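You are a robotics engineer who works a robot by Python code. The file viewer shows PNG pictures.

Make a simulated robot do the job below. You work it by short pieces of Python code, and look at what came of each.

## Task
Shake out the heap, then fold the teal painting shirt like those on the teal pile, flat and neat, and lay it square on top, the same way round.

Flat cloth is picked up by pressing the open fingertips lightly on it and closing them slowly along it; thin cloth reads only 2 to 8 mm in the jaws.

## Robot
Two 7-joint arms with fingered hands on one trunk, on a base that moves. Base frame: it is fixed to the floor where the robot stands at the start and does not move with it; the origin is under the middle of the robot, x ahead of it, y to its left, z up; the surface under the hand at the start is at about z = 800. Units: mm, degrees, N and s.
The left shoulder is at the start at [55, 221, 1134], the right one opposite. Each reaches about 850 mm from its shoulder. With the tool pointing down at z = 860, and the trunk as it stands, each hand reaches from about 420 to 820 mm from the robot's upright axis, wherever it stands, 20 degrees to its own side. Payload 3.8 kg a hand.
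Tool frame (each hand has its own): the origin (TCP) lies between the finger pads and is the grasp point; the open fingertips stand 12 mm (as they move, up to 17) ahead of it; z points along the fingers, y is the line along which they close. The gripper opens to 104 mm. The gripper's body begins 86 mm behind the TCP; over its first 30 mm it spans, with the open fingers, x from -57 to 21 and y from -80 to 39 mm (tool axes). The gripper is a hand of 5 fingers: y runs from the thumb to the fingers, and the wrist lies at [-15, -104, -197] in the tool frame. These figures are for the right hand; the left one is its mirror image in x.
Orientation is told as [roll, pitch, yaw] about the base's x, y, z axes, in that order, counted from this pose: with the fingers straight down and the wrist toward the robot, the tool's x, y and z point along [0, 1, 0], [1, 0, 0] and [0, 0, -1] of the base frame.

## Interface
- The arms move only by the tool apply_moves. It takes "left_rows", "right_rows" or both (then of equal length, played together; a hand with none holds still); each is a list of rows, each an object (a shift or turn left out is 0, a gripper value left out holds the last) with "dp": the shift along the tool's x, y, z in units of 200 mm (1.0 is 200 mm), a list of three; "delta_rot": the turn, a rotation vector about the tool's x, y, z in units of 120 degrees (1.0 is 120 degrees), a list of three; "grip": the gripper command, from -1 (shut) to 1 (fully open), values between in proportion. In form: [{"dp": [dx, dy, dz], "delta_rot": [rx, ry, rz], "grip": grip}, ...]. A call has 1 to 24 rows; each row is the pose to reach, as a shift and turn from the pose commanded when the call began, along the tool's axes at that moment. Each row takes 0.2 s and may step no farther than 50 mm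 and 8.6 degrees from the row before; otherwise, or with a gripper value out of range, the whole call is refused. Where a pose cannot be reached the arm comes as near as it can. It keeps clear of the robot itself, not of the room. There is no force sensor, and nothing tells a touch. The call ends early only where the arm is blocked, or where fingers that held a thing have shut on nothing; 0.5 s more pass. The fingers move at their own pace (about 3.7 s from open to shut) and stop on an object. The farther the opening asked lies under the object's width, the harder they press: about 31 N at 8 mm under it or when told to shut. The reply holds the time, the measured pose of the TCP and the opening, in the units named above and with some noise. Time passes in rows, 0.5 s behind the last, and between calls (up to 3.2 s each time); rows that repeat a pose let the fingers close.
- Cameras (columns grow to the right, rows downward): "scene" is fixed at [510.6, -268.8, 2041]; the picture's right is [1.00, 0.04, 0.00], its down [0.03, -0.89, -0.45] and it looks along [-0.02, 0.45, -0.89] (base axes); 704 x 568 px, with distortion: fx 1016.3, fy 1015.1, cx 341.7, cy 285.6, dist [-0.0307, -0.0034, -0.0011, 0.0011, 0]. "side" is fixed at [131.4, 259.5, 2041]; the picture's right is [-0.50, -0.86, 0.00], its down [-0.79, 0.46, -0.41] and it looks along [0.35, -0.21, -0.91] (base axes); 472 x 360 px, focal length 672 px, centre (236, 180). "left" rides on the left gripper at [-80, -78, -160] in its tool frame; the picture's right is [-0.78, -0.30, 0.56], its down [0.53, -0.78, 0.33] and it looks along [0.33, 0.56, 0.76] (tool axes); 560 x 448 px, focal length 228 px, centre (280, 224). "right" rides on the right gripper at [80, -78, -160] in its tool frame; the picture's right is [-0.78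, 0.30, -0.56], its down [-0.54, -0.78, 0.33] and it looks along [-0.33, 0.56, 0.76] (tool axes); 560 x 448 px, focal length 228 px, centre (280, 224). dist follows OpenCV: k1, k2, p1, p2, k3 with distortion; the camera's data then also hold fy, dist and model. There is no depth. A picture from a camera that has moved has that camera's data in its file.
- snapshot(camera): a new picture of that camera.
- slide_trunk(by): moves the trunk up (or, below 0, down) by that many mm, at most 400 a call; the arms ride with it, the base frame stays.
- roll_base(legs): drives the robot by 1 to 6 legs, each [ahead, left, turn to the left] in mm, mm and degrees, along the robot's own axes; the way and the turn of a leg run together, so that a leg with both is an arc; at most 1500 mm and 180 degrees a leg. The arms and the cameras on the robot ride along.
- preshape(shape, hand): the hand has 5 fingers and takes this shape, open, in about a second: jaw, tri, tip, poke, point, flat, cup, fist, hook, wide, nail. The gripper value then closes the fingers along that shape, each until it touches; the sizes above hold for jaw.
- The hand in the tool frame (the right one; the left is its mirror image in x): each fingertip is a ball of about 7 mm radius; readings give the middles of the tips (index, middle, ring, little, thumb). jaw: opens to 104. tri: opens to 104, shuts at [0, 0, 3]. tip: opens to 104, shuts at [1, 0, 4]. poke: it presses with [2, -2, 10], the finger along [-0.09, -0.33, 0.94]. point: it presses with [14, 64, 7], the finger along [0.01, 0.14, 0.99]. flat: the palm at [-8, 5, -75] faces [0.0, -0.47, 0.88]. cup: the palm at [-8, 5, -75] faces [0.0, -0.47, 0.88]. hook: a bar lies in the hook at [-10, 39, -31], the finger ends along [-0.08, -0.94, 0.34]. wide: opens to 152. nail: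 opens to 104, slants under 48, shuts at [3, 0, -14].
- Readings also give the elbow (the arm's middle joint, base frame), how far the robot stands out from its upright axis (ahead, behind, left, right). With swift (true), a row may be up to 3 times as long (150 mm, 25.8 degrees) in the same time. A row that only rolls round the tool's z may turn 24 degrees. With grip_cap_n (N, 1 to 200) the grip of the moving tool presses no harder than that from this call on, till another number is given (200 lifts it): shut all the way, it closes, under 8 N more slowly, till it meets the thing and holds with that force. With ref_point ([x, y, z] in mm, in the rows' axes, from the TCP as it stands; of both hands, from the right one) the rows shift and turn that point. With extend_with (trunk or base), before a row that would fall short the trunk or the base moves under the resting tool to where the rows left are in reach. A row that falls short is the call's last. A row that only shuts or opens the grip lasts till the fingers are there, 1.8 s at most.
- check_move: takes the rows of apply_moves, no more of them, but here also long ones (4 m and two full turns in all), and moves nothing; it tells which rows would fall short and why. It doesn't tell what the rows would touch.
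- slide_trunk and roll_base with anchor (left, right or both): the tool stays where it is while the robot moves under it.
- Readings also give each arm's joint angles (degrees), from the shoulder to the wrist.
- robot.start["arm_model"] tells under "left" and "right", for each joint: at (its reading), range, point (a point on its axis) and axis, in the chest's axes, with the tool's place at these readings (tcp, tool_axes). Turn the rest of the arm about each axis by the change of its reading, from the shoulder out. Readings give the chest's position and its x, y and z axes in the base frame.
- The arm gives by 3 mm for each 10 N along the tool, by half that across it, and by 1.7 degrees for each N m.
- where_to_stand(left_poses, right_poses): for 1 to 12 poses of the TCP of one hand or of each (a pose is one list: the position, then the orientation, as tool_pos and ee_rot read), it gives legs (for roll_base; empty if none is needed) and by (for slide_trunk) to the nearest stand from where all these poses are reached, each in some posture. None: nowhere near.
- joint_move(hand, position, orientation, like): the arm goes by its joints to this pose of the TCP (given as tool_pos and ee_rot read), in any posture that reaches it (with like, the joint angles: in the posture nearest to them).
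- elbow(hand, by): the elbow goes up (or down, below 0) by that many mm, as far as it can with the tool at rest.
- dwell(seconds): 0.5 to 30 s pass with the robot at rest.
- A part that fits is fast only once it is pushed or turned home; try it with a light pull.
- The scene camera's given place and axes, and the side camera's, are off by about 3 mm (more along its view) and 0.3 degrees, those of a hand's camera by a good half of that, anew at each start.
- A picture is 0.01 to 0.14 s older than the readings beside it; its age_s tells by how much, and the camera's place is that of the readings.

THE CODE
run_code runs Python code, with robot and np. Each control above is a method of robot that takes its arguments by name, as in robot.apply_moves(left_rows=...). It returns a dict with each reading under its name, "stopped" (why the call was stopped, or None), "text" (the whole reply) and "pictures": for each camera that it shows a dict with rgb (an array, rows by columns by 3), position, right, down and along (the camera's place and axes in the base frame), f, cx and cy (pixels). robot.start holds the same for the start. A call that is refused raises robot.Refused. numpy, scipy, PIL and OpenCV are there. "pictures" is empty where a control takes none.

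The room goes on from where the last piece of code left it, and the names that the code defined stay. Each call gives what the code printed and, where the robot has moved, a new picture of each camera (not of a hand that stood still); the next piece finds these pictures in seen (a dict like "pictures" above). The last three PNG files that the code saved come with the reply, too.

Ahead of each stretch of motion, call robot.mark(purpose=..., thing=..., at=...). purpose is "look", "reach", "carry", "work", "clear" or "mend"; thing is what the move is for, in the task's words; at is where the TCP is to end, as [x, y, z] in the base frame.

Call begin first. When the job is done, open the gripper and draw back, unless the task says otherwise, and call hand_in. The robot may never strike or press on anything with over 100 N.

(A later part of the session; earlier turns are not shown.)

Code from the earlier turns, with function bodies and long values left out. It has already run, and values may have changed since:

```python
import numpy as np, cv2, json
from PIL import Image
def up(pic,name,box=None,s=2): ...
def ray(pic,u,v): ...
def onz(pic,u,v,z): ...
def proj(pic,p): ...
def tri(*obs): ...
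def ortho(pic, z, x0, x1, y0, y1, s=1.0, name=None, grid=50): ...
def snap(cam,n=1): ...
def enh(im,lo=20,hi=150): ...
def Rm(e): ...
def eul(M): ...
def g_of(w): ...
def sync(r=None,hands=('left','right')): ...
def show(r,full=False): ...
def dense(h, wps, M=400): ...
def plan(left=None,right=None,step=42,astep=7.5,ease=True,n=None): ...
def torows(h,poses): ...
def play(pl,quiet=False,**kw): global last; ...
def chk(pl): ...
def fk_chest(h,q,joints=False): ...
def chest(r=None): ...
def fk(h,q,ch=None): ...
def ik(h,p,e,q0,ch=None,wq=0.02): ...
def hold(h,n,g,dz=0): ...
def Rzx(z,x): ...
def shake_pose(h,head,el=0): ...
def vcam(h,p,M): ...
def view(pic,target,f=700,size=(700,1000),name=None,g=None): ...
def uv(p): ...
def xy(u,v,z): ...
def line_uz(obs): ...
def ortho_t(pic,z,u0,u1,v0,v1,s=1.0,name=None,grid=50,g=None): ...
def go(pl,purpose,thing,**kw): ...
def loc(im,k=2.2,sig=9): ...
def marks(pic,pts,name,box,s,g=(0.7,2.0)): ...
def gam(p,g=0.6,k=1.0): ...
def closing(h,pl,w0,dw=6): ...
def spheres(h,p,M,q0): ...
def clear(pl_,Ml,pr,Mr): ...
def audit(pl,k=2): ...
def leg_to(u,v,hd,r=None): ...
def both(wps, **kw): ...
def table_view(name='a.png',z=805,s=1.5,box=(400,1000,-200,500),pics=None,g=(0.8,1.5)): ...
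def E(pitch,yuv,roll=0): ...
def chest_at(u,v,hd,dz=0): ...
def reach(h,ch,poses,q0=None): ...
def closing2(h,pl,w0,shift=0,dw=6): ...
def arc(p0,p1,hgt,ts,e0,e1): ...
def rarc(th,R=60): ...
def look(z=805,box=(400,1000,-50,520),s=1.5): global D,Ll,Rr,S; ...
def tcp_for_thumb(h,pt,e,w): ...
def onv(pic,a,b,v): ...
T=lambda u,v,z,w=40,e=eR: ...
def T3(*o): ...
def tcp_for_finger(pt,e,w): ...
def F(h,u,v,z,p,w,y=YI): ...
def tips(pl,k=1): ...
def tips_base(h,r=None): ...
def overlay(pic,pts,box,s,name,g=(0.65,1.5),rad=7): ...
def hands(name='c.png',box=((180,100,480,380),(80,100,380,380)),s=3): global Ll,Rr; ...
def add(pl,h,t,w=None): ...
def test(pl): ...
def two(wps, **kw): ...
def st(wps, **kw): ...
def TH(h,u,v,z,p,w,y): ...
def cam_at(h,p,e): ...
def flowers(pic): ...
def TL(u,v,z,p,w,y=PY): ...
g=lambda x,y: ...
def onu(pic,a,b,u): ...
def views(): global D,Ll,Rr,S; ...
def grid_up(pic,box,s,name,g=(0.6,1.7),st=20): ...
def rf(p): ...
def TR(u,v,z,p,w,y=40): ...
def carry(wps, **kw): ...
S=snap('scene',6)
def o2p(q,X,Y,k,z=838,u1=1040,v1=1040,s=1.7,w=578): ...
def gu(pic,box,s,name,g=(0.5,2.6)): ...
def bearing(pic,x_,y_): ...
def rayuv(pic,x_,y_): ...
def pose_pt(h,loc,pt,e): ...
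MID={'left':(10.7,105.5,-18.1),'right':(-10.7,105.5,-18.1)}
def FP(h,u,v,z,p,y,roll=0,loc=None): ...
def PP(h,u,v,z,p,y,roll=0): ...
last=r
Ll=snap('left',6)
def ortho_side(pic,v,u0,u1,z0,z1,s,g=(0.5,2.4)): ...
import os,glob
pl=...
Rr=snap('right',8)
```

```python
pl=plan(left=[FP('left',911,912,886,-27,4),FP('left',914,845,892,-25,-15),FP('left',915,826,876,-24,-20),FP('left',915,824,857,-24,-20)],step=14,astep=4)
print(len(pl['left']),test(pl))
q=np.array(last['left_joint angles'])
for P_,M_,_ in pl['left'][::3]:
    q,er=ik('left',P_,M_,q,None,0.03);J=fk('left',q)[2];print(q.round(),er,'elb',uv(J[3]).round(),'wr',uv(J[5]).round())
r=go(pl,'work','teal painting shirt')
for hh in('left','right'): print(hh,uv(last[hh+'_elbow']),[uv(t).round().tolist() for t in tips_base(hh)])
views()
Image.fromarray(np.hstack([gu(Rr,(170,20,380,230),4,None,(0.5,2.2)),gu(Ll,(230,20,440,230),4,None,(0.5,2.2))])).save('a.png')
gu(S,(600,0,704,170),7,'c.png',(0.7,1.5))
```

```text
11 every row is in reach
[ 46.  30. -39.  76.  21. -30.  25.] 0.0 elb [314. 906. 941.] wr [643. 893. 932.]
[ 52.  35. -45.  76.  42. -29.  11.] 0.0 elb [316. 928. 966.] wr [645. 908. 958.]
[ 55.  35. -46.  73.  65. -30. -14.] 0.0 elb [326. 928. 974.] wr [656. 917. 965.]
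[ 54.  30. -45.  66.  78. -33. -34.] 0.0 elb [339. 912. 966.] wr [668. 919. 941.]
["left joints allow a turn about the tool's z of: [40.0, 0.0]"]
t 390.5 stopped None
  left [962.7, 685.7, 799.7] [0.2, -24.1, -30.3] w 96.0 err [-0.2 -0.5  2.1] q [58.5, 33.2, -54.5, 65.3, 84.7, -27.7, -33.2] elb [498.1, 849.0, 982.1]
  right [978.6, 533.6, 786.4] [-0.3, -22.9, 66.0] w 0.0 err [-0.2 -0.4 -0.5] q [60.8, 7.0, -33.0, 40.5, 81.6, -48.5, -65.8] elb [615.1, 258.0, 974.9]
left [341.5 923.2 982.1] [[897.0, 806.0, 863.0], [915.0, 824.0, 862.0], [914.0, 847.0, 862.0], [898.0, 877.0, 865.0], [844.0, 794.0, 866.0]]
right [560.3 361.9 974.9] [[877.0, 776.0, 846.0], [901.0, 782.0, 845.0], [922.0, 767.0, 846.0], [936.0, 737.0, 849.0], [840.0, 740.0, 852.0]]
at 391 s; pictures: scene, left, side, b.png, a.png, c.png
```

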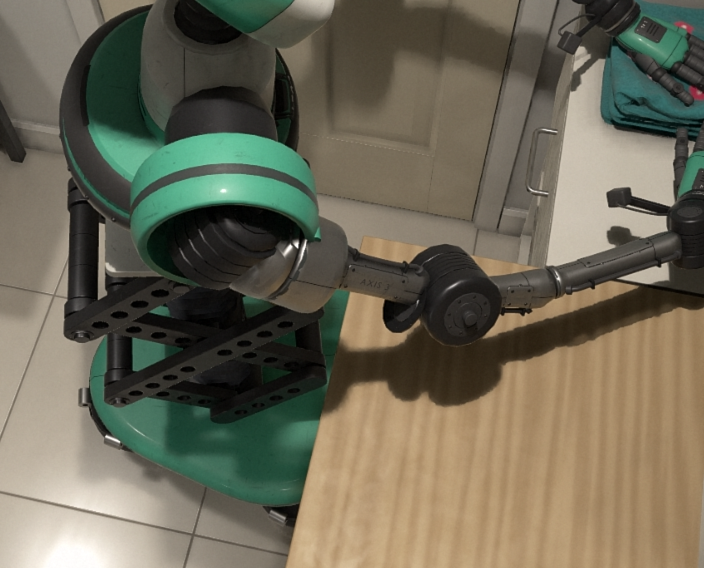

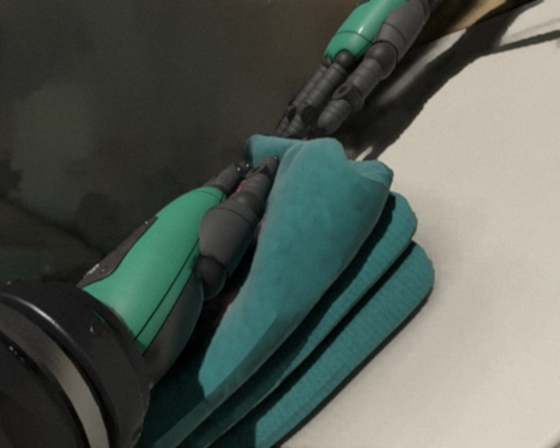

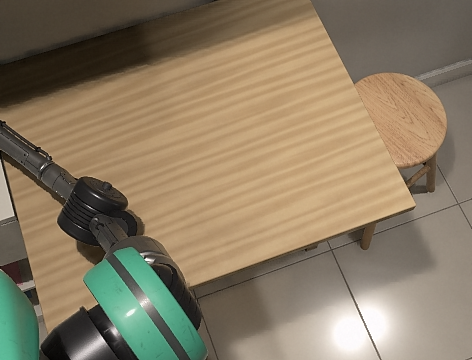

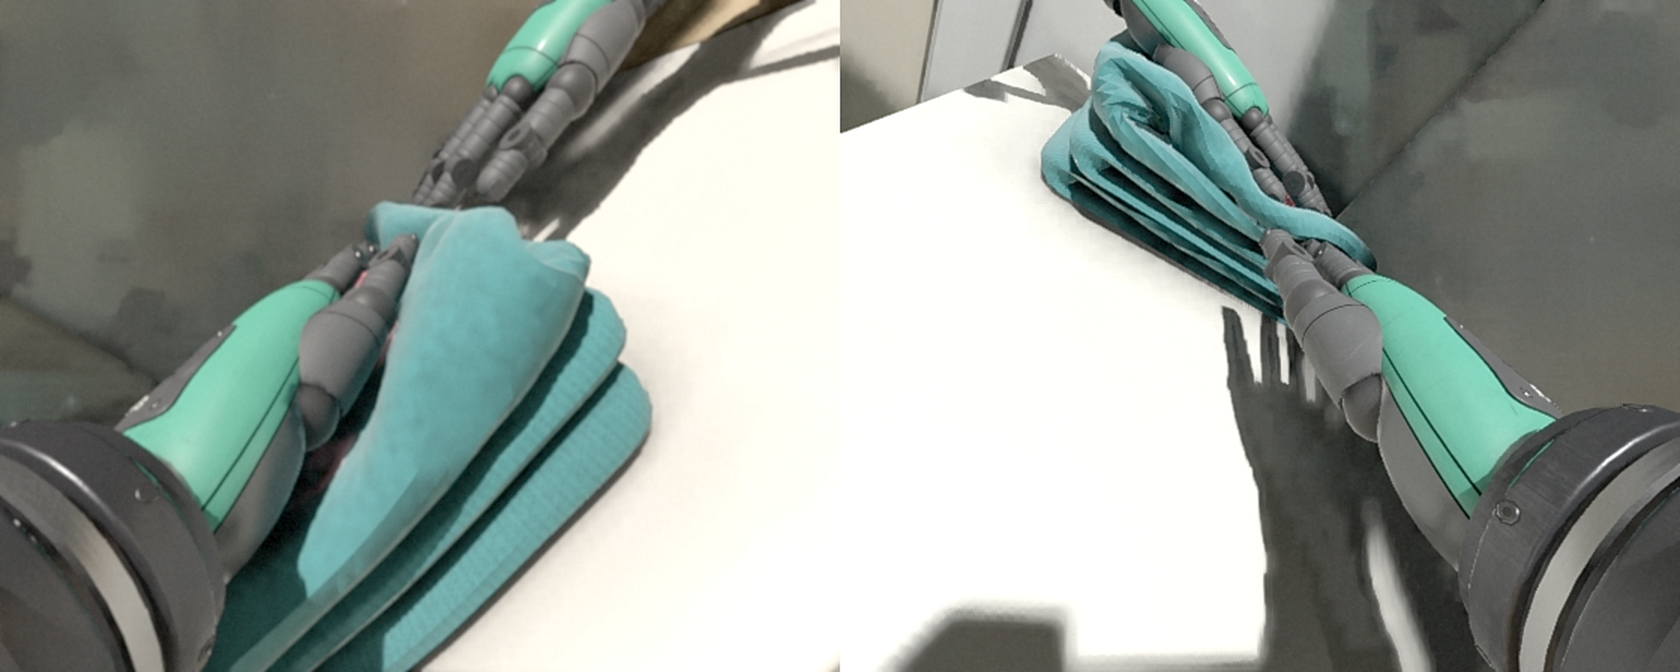

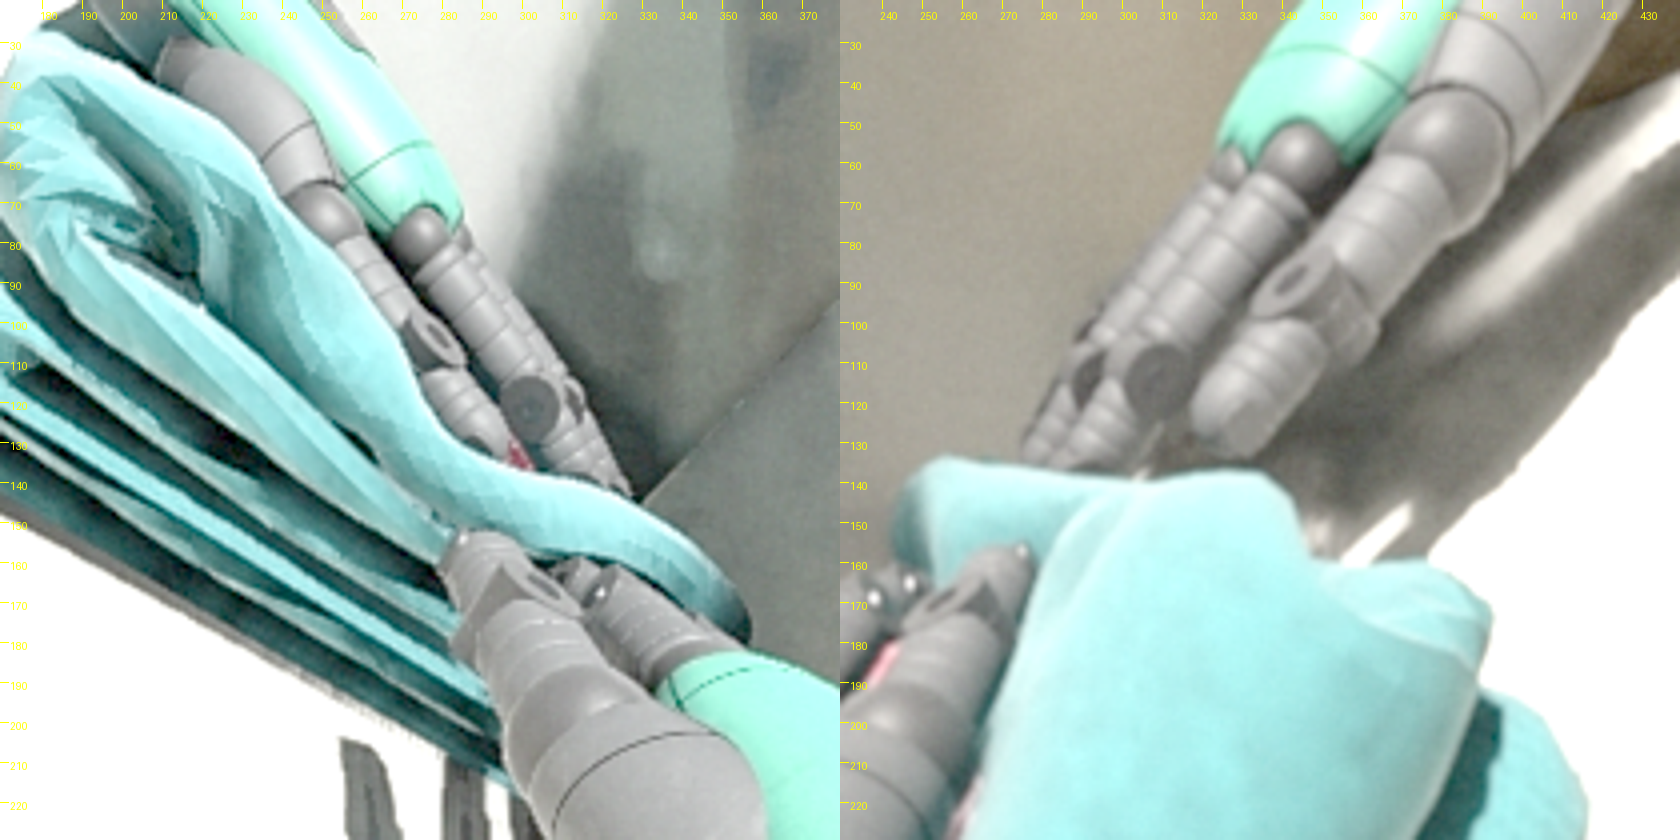

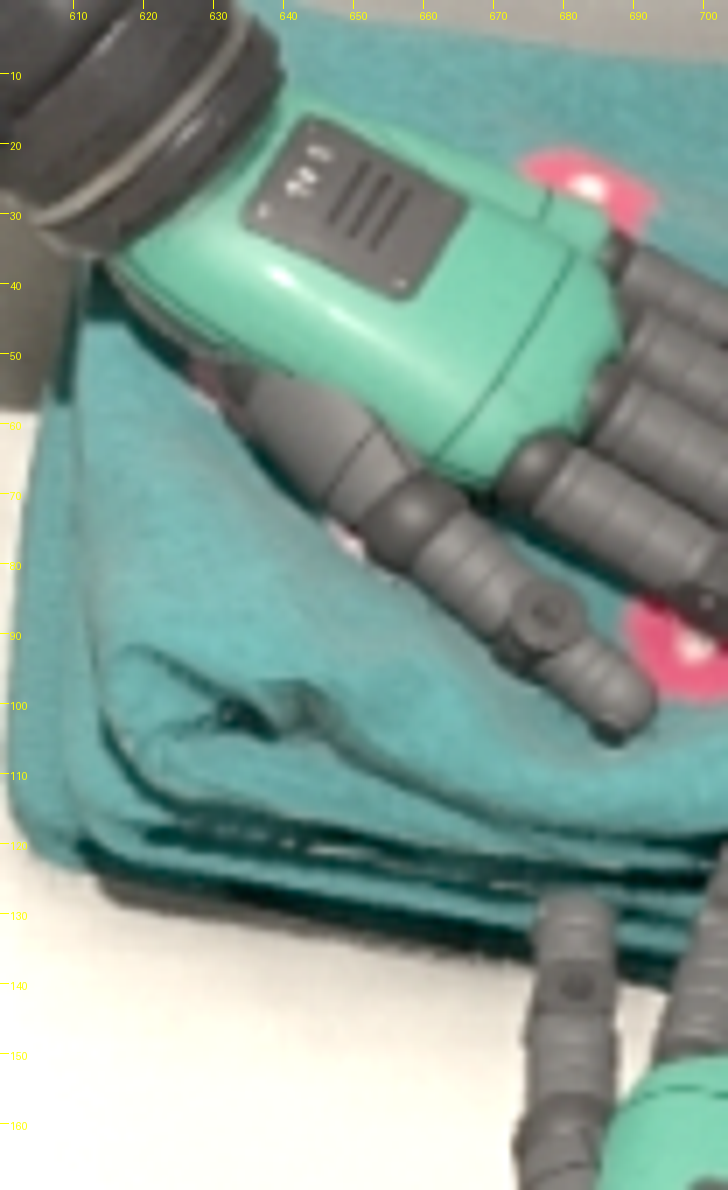

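```python
pl=plan(right=[FP('right',897,755,846,-23,76),FP('right',892,728,848,-23,75),FP('right',880,722,885,-24,68)],step=12,astep=3)
print(len(pl['right']))
r=go(pl,'work','teal painting shirt')
for hh in('left','right'): print(hh,uv(last[hh+'_elbow']),[uv(t).round().tolist() for t in tips_base(hh)])
views()
Image.fromarray(np.hstack([gu(Rr,(150,30,360,240),4,None,(0.5,2.2)),gu(Ll,(230,20,440,230),4,None,(0.5,2.2))])).save('a.png')
gu(S,(600,0,704,170),7,'c.png',(0.7,1.5))
```

```text
10
["right joints allow a turn about the tool's z of: [170.0, -60.0]"]
t 393.5 stopped None
  left [962.3, 685.7, 799.4] [0.2, -24.1, -30.3] w 0.0 err [-0.6 -0.5  1.8] q [58.5, 33.3, -54.5, 65.4, 84.7, -27.7, -33.2] elb [497.1, 849.9, 982.1]
  right [936.7, 486.5, 823.3] [-0.1, -23.9, 57.7] w 0.0 err [-0.1 -0.4 -0.1] q [46.9, 23.5, -34.7, 76.8, 69.6, -45.0, -36.3] elb [568.9, 170.0, 934.0]
left [340.4 923.9 982.1] [[897.0, 806.0, 861.0], [914.0, 822.0, 860.0], [913.0, 847.0, 861.0], [898.0, 877.0, 865.0], [843.0, 794.0, 865.0]]
right [530.3 267.1 934. ] [[855.0, 720.0, 885.0], [880.0, 722.0, 883.0], [898.0, 704.0, 884.0], [908.0, 672.0, 886.0], [813.0, 689.0, 889.0]]
at 394 s; pictures: scene, right, side, b.png, a.png, c.png
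```

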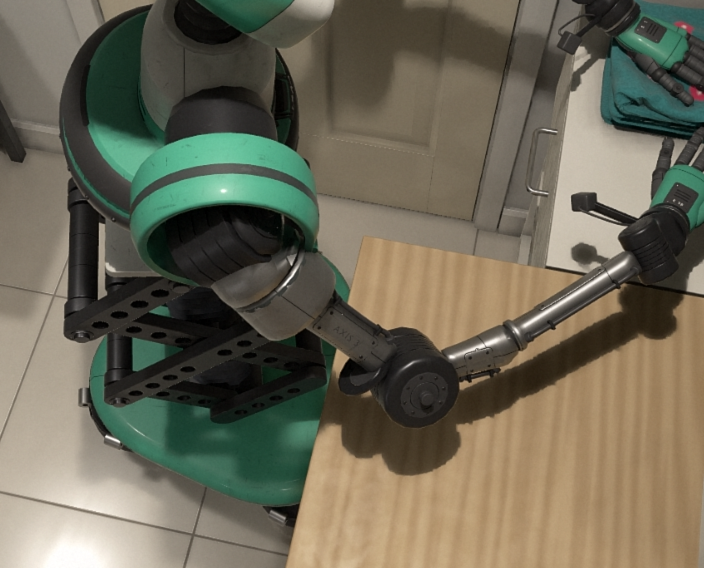

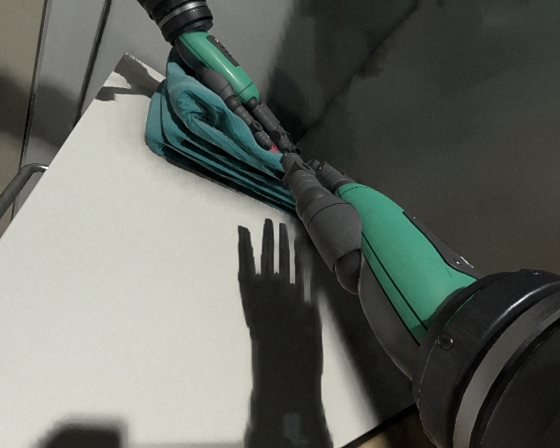

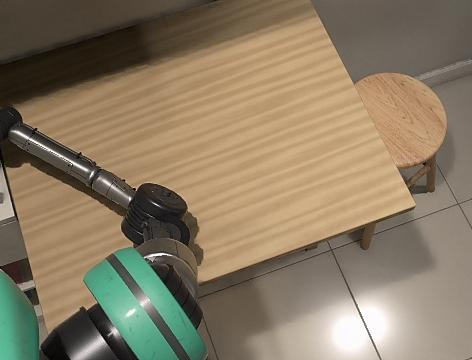

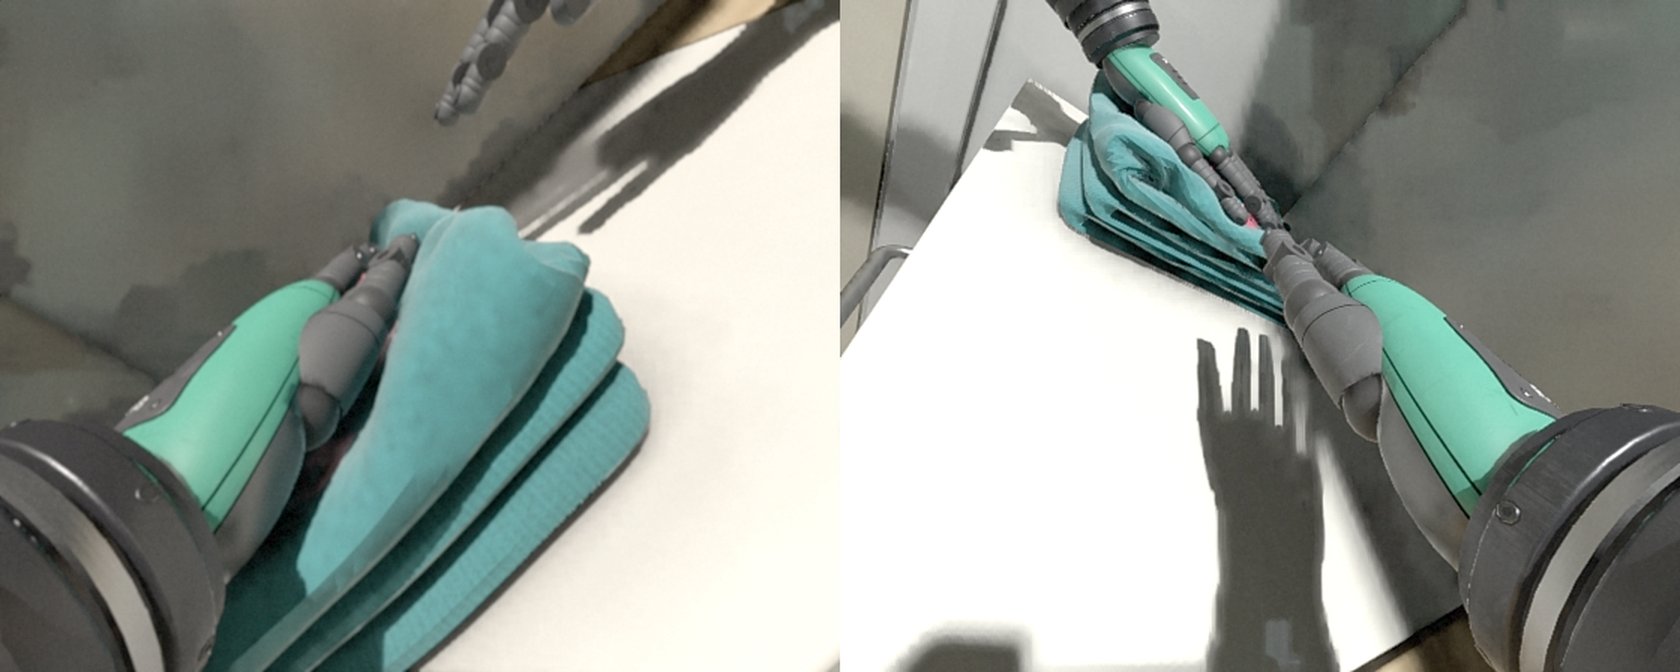

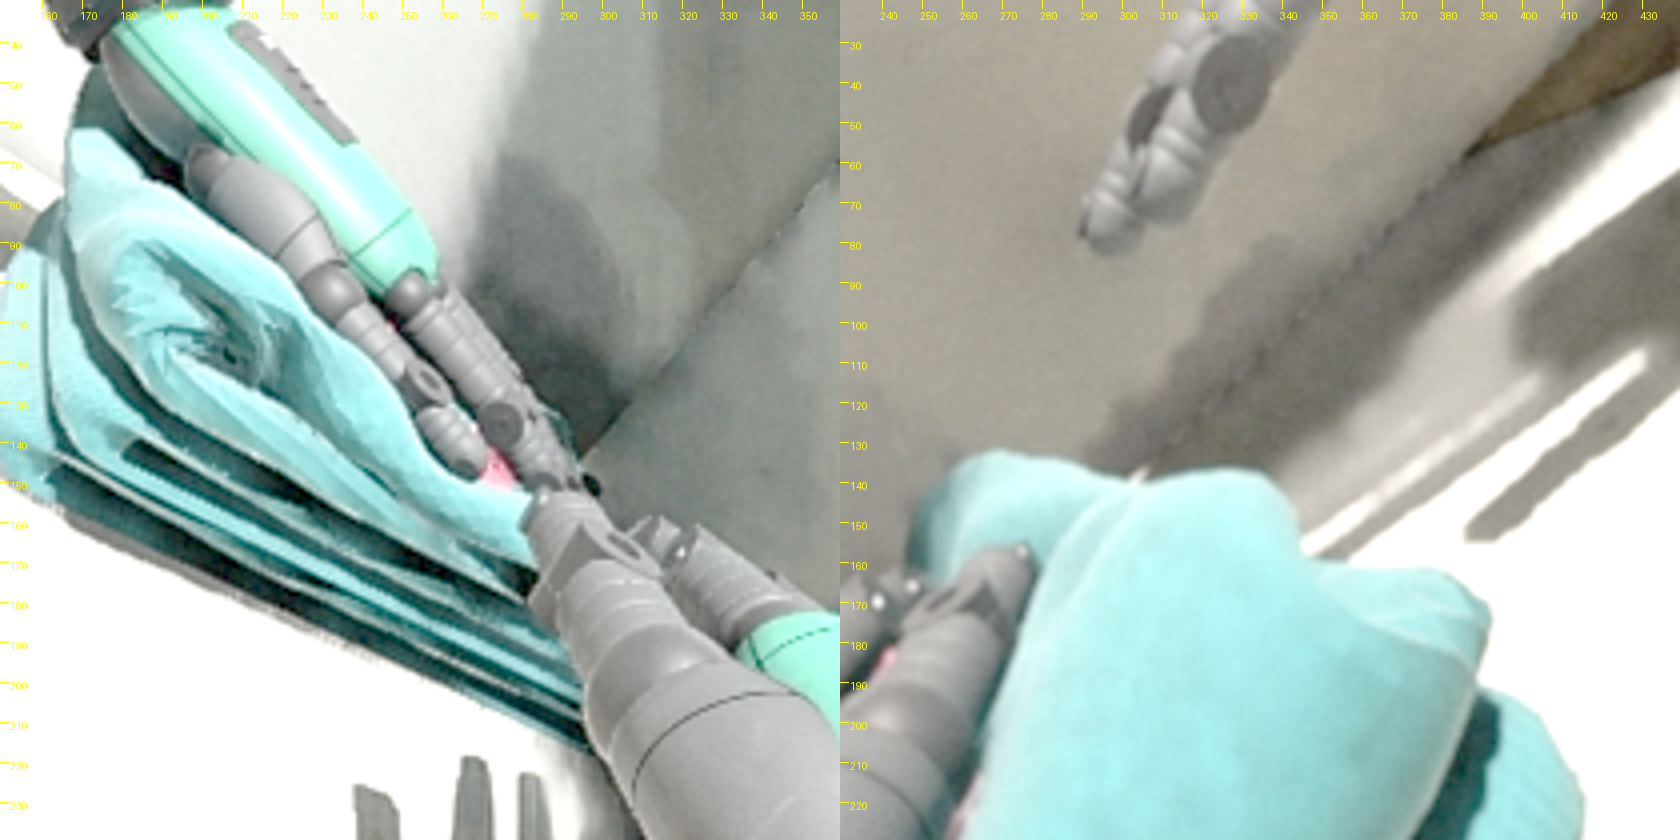

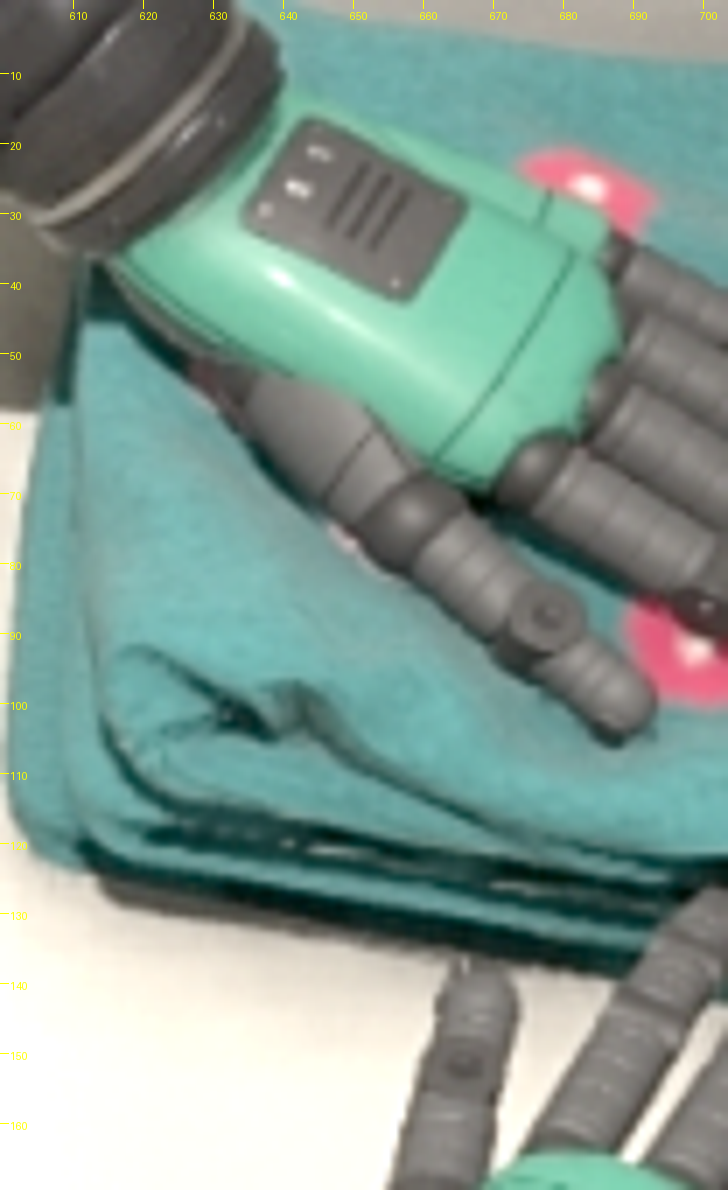

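```python
pl=plan(right=[FP('right',890,768,884,-22,72),FP('right',893,780,872,-21,74),FP('right',893,781,852,-21,74)],step=12,astep=3)
print(len(pl['right']))
r=go(pl,'work','teal painting shirt')
for hh in('left','right'): print(hh,uv(last[hh+'_elbow']),[uv(t).round().tolist() for t in tips_base(hh)])
views()
Image.fromarray(np.hstack([gu(Rr,(150,30,360,240),4,None,(0.5,2.2)),gu(Ll,(230,20,440,230),4,None,(0.5,2.2))])).save('a.png')
```

```text
8
["right joints allow a turn about the tool's z of: [130.0, -20.0]"]
t 395.9 stopped None
  left [962.3, 685.9, 799.4] [0.2, -24.1, -30.3] w 96.0 err [-0.6 -0.3  1.8] q [58.5, 33.3, -54.5, 65.3, 84.6, -27.7, -33.2] elb [497.1, 849.9, 982.1]
  right [966.3, 534.7, 795.1] [0.0, -21.1, 63.9] w 0.0 err [0.1 0.3 0. ] q [57.8, 10.5, -36.2, 51.1, 76.1, -47.5, -53.8] elb [607.1, 239.8, 962.0]
left [340.4 923.9 982.1] [[896.0, 806.0, 860.0], [914.0, 824.0, 861.0], [913.0, 847.0, 861.0], [898.0, 877.0, 865.0], [843.0, 794.0, 865.0]]
right [555.6 342.5 962. ] [[868.0, 778.0, 854.0], [894.0, 782.0, 853.0], [912.0, 766.0, 852.0], [926.0, 735.0, 855.0], [830.0, 742.0, 859.0]]
at 396 s; pictures: scene, right, side, b.png, a.png
```

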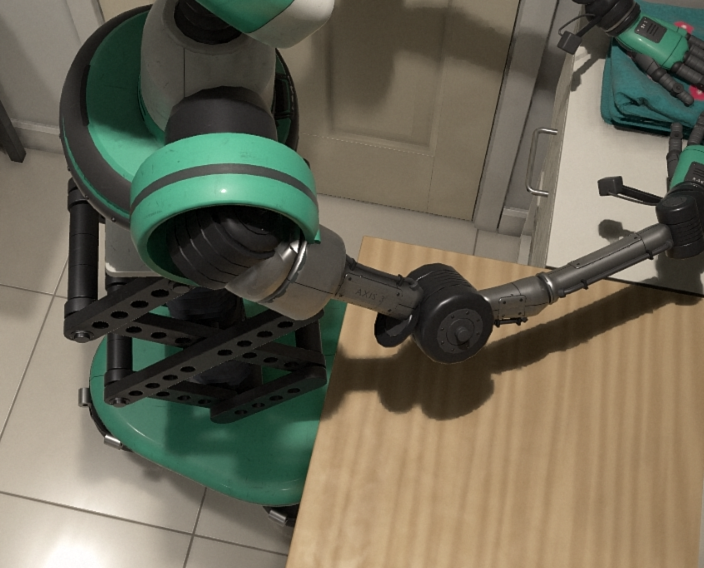

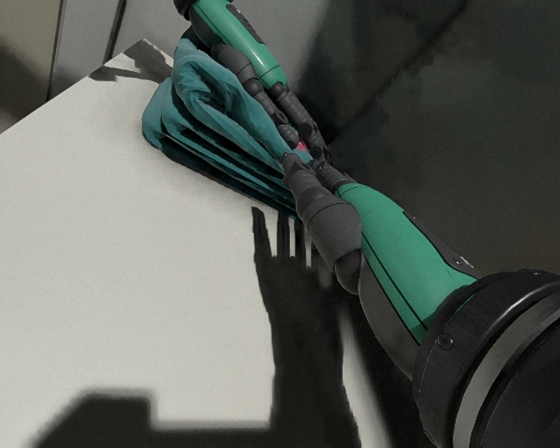

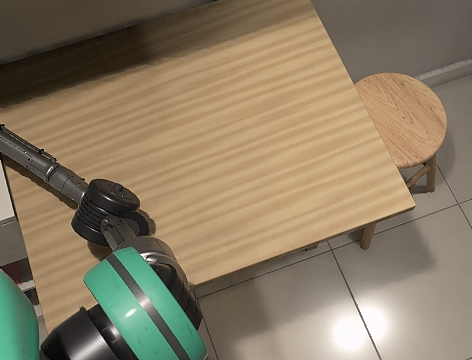

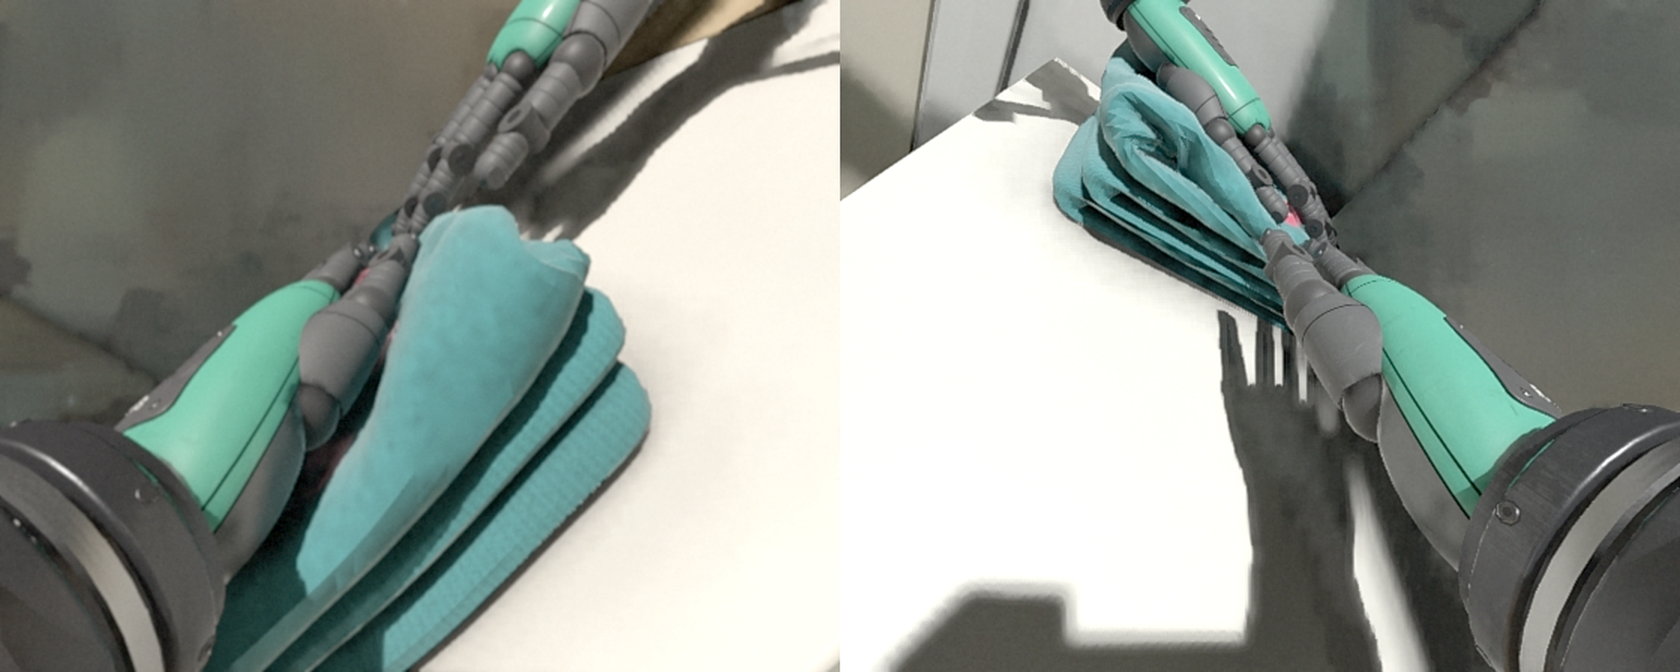

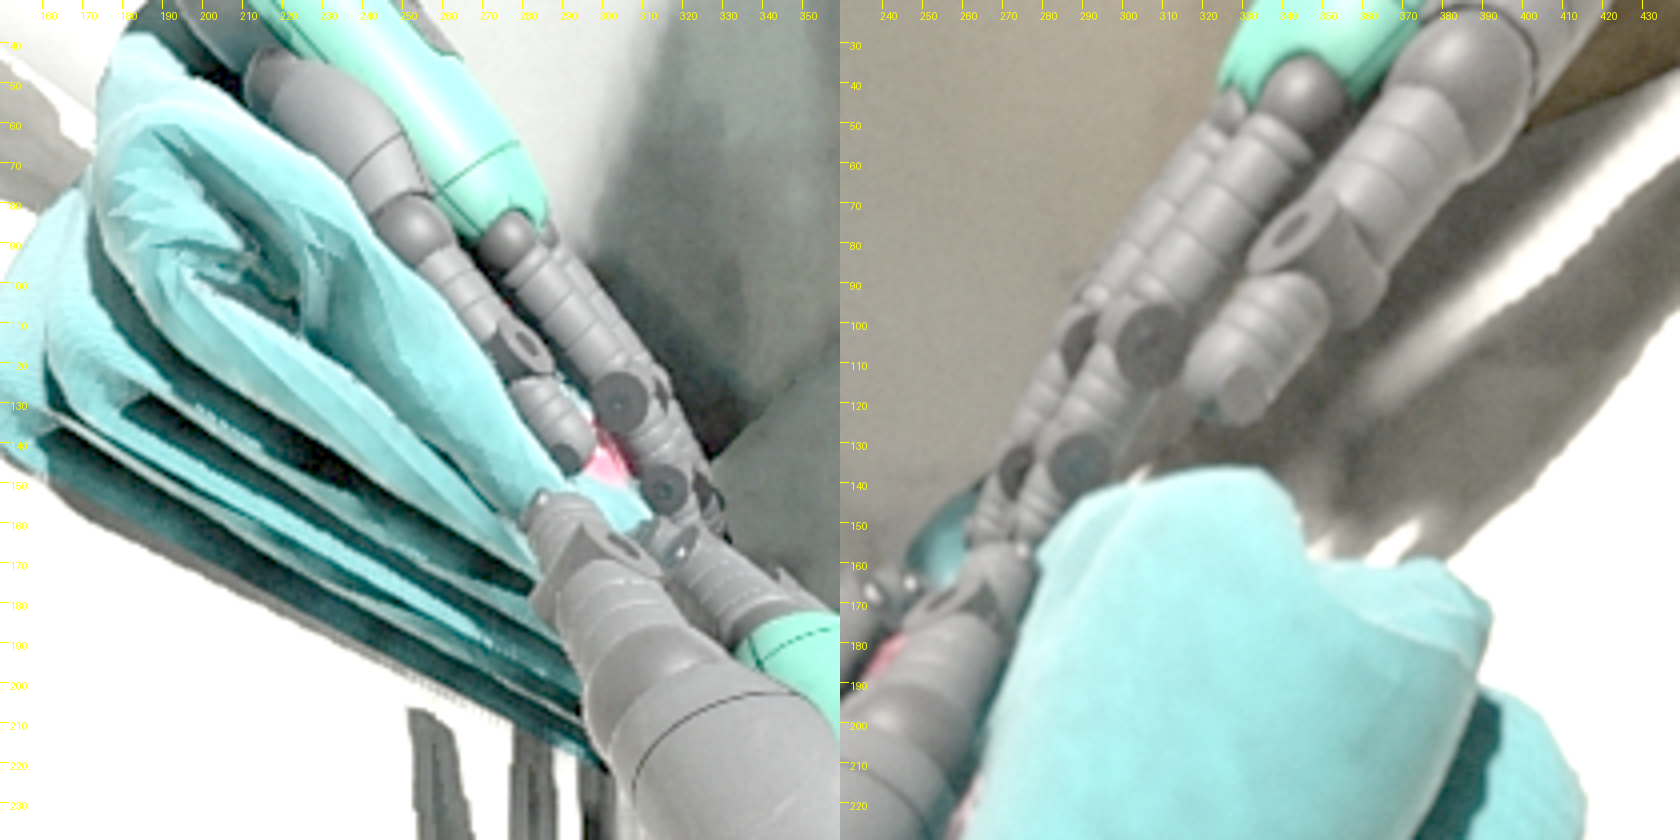

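```python
p1=plan(right=[FP('right',893,781,848,-21,74)],left=[FP('left',915,824,855,-24,-20)],n=2,ease=False)
p2=plan(right=[FP('right',893,781,875,-21,74),FP('right',850,765,915,-20,68),FP('right',805,765,920,-18,64)],left=[FP('left',915,824,880,-24,-20),PP('left',812,875,950,-20,-8),PP('left',812,895,985,-17,0)],step=28,astep=5)
pl={h_:p1[h_]+p2[h_] for h_ in p1}
for hh in('left','right'):
    q=np.array(last[hh+'_joint angles'])
    for P_,M_,_ in pl[hh]:
        q,er=ik(hh,P_,M_,q,None,0.03);J=fk(hh,q)[2]
    print(hh,q.round(),er,'elb',uv(J[3]).round(),'wr',uv(J[5]).round())
print([uv(P_+M_@MID['right']).round().tolist() for P_,M_,_ in pl['right']])
r=go(pl,'work','teal painting shirt')
for hh in('left','right'): print(hh,uv(last[hh+'_elbow']),[uv(t).round().tolist() for t in tips_base(hh)])
views()
Ll=snap('left',8)
ims=[ortho_t(q_,z_,700,1020,710,1020,2.6,None,20,(0.5,1.8)) for q_,z_ in ((S,858),(Ll,858))]
Image.fromarray(np.hstack(ims)).save('a.png')
```

```text
left [ 68.  37. -53.  78.  49. -48.  16.] 0.0 elb [ 348.  945. 1025.] wr [ 672.  902. 1070.]
right [ 45.  22. -39.  98.  45. -56.  -5.] 0.0 elb [523. 272. 925.] wr [ 697.  534. 1023.]
[[893.0, 781.0, 850.0], [893.0, 781.0, 848.0], [893.0, 781.0, 865.0], [891.0, 779.0, 886.0], [877.0, 774.0, 901.0], [858.0, 767.0, 912.0], [838.0, 763.0, 918.0], [816.0, 764.0, 920.0], [805.0, 765.0, 920.0]]
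["left joints allow a turn about the tool's z of: [60.0, -110.0]", "right joints allow a turn about the tool's z of: [120.0, -160.0]"]
t 398.4 stopped None
  left [971.0, 727.5, 912.4] [-0.2, -17.0, -9.9] w 96.0 err [-0.8 -0.3  0.6] q [70.0, 38.7, -56.2, 78.3, 50.2, -46.6, 18.5] elb [508.0, 873.8, 1032.1]
  right [862.4, 541.9, 867.4] [0.0, -18.0, 53.7] w 0.0 err [ 0.1  0.2 -0.6] q [46.5, 23.9, -41.2, 97.7, 45.4, -55.1, -2.6] elb [567.0, 170.0, 931.0]
left [ 346.9  949.3 1032.1] [[914.0, 875.0, 965.0], [924.0, 897.0, 963.0], [915.0, 920.0, 964.0], [891.0, 942.0, 970.0], [868.0, 846.0, 974.0]]
right [528.4 266.8 931. ] [[780.0, 766.0, 921.0], [806.0, 765.0, 919.0], [822.0, 746.0, 920.0], [830.0, 714.0, 925.0], [736.0, 738.0, 930.0]]
at 398 s; pictures: scene, right, left, side, b.png, a.png
```

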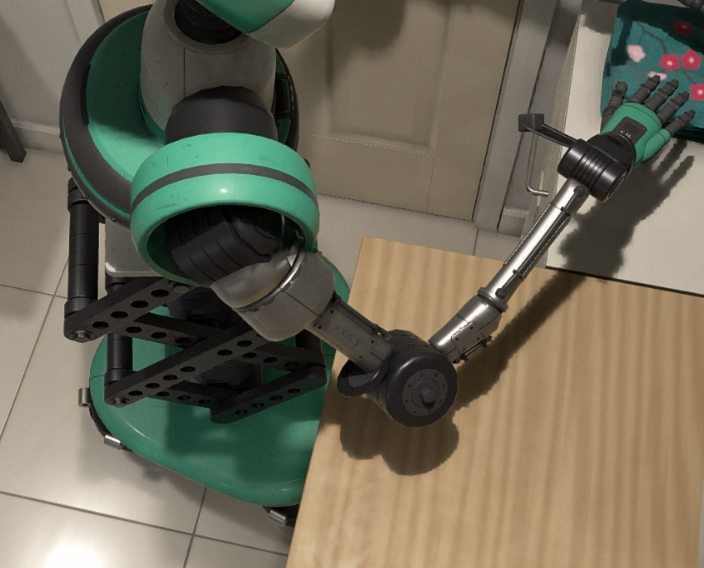

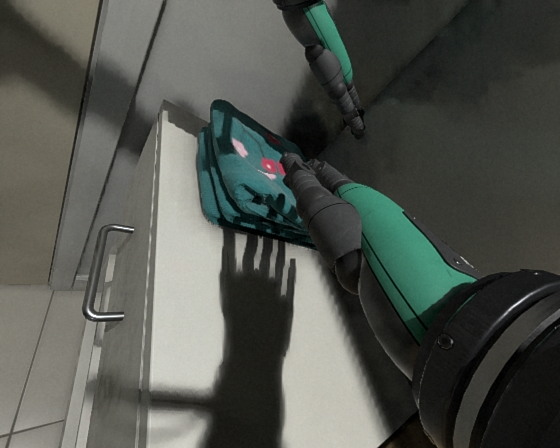

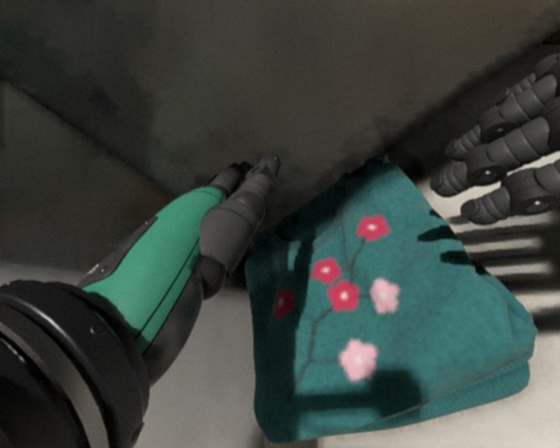

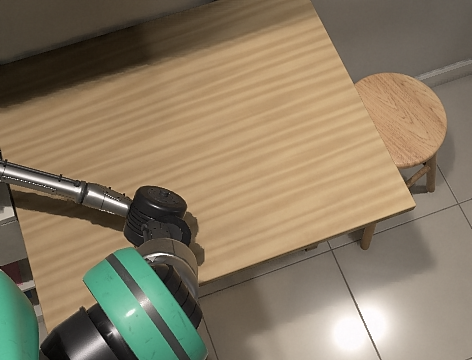

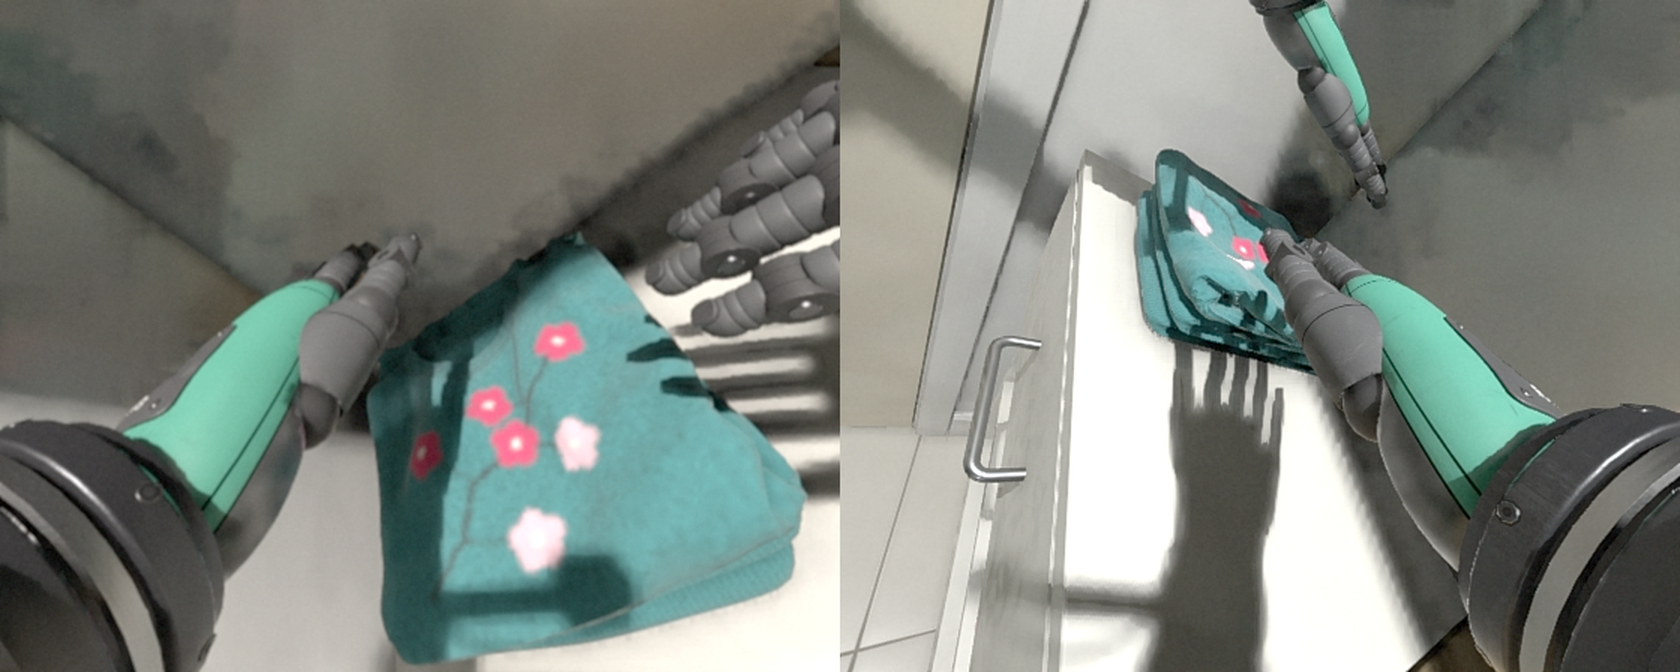

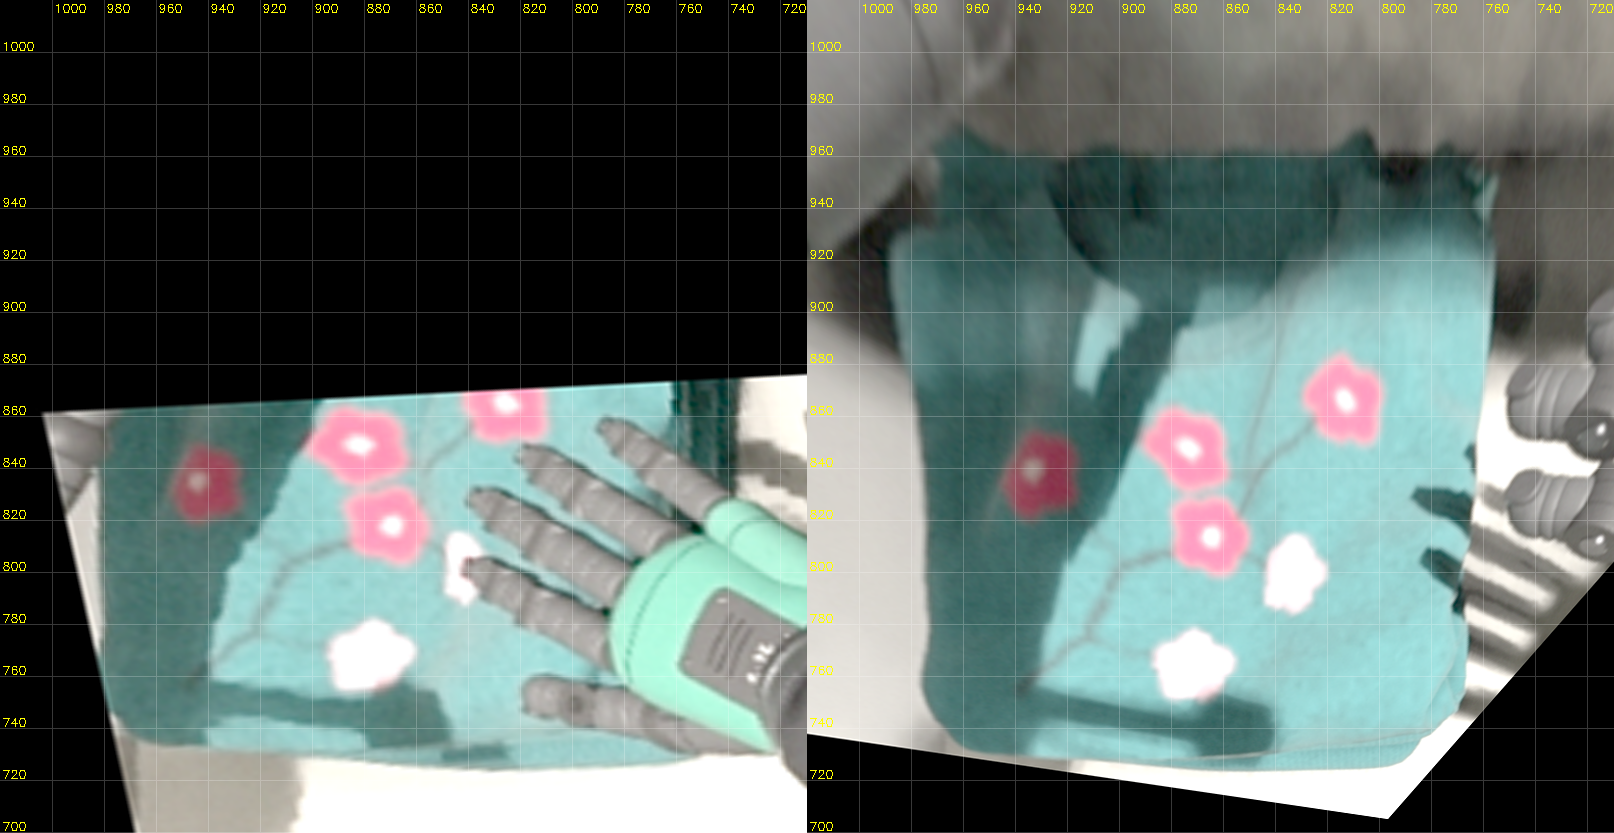

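```python
Ll=snap('left',14);Rr=snap('right',8)
g_=Ll['rgb'].astype(float)[...,1]
im=np.clip((g_/np.percentile(g_[230:400,300:480],97))**0.8*235,0,255).astype(np.uint8)
cl=cv2.createCLAHE(3.0,(6,6)).apply(im)
Image.fromarray(cl).crop((230,140,550,448)).resize((1280,1232),Image.BICUBIC).save('a.png')
gu(Rr,(185,90,325,255),7,'c.png',(0.5,2.4))
print(uv(Ll['position']),uv(Rr['position']))
```

```text
[ 707.8  806.7 1044. ] [628.  609.  995.8]
at 398 s; pictures: a.png, c.png
```

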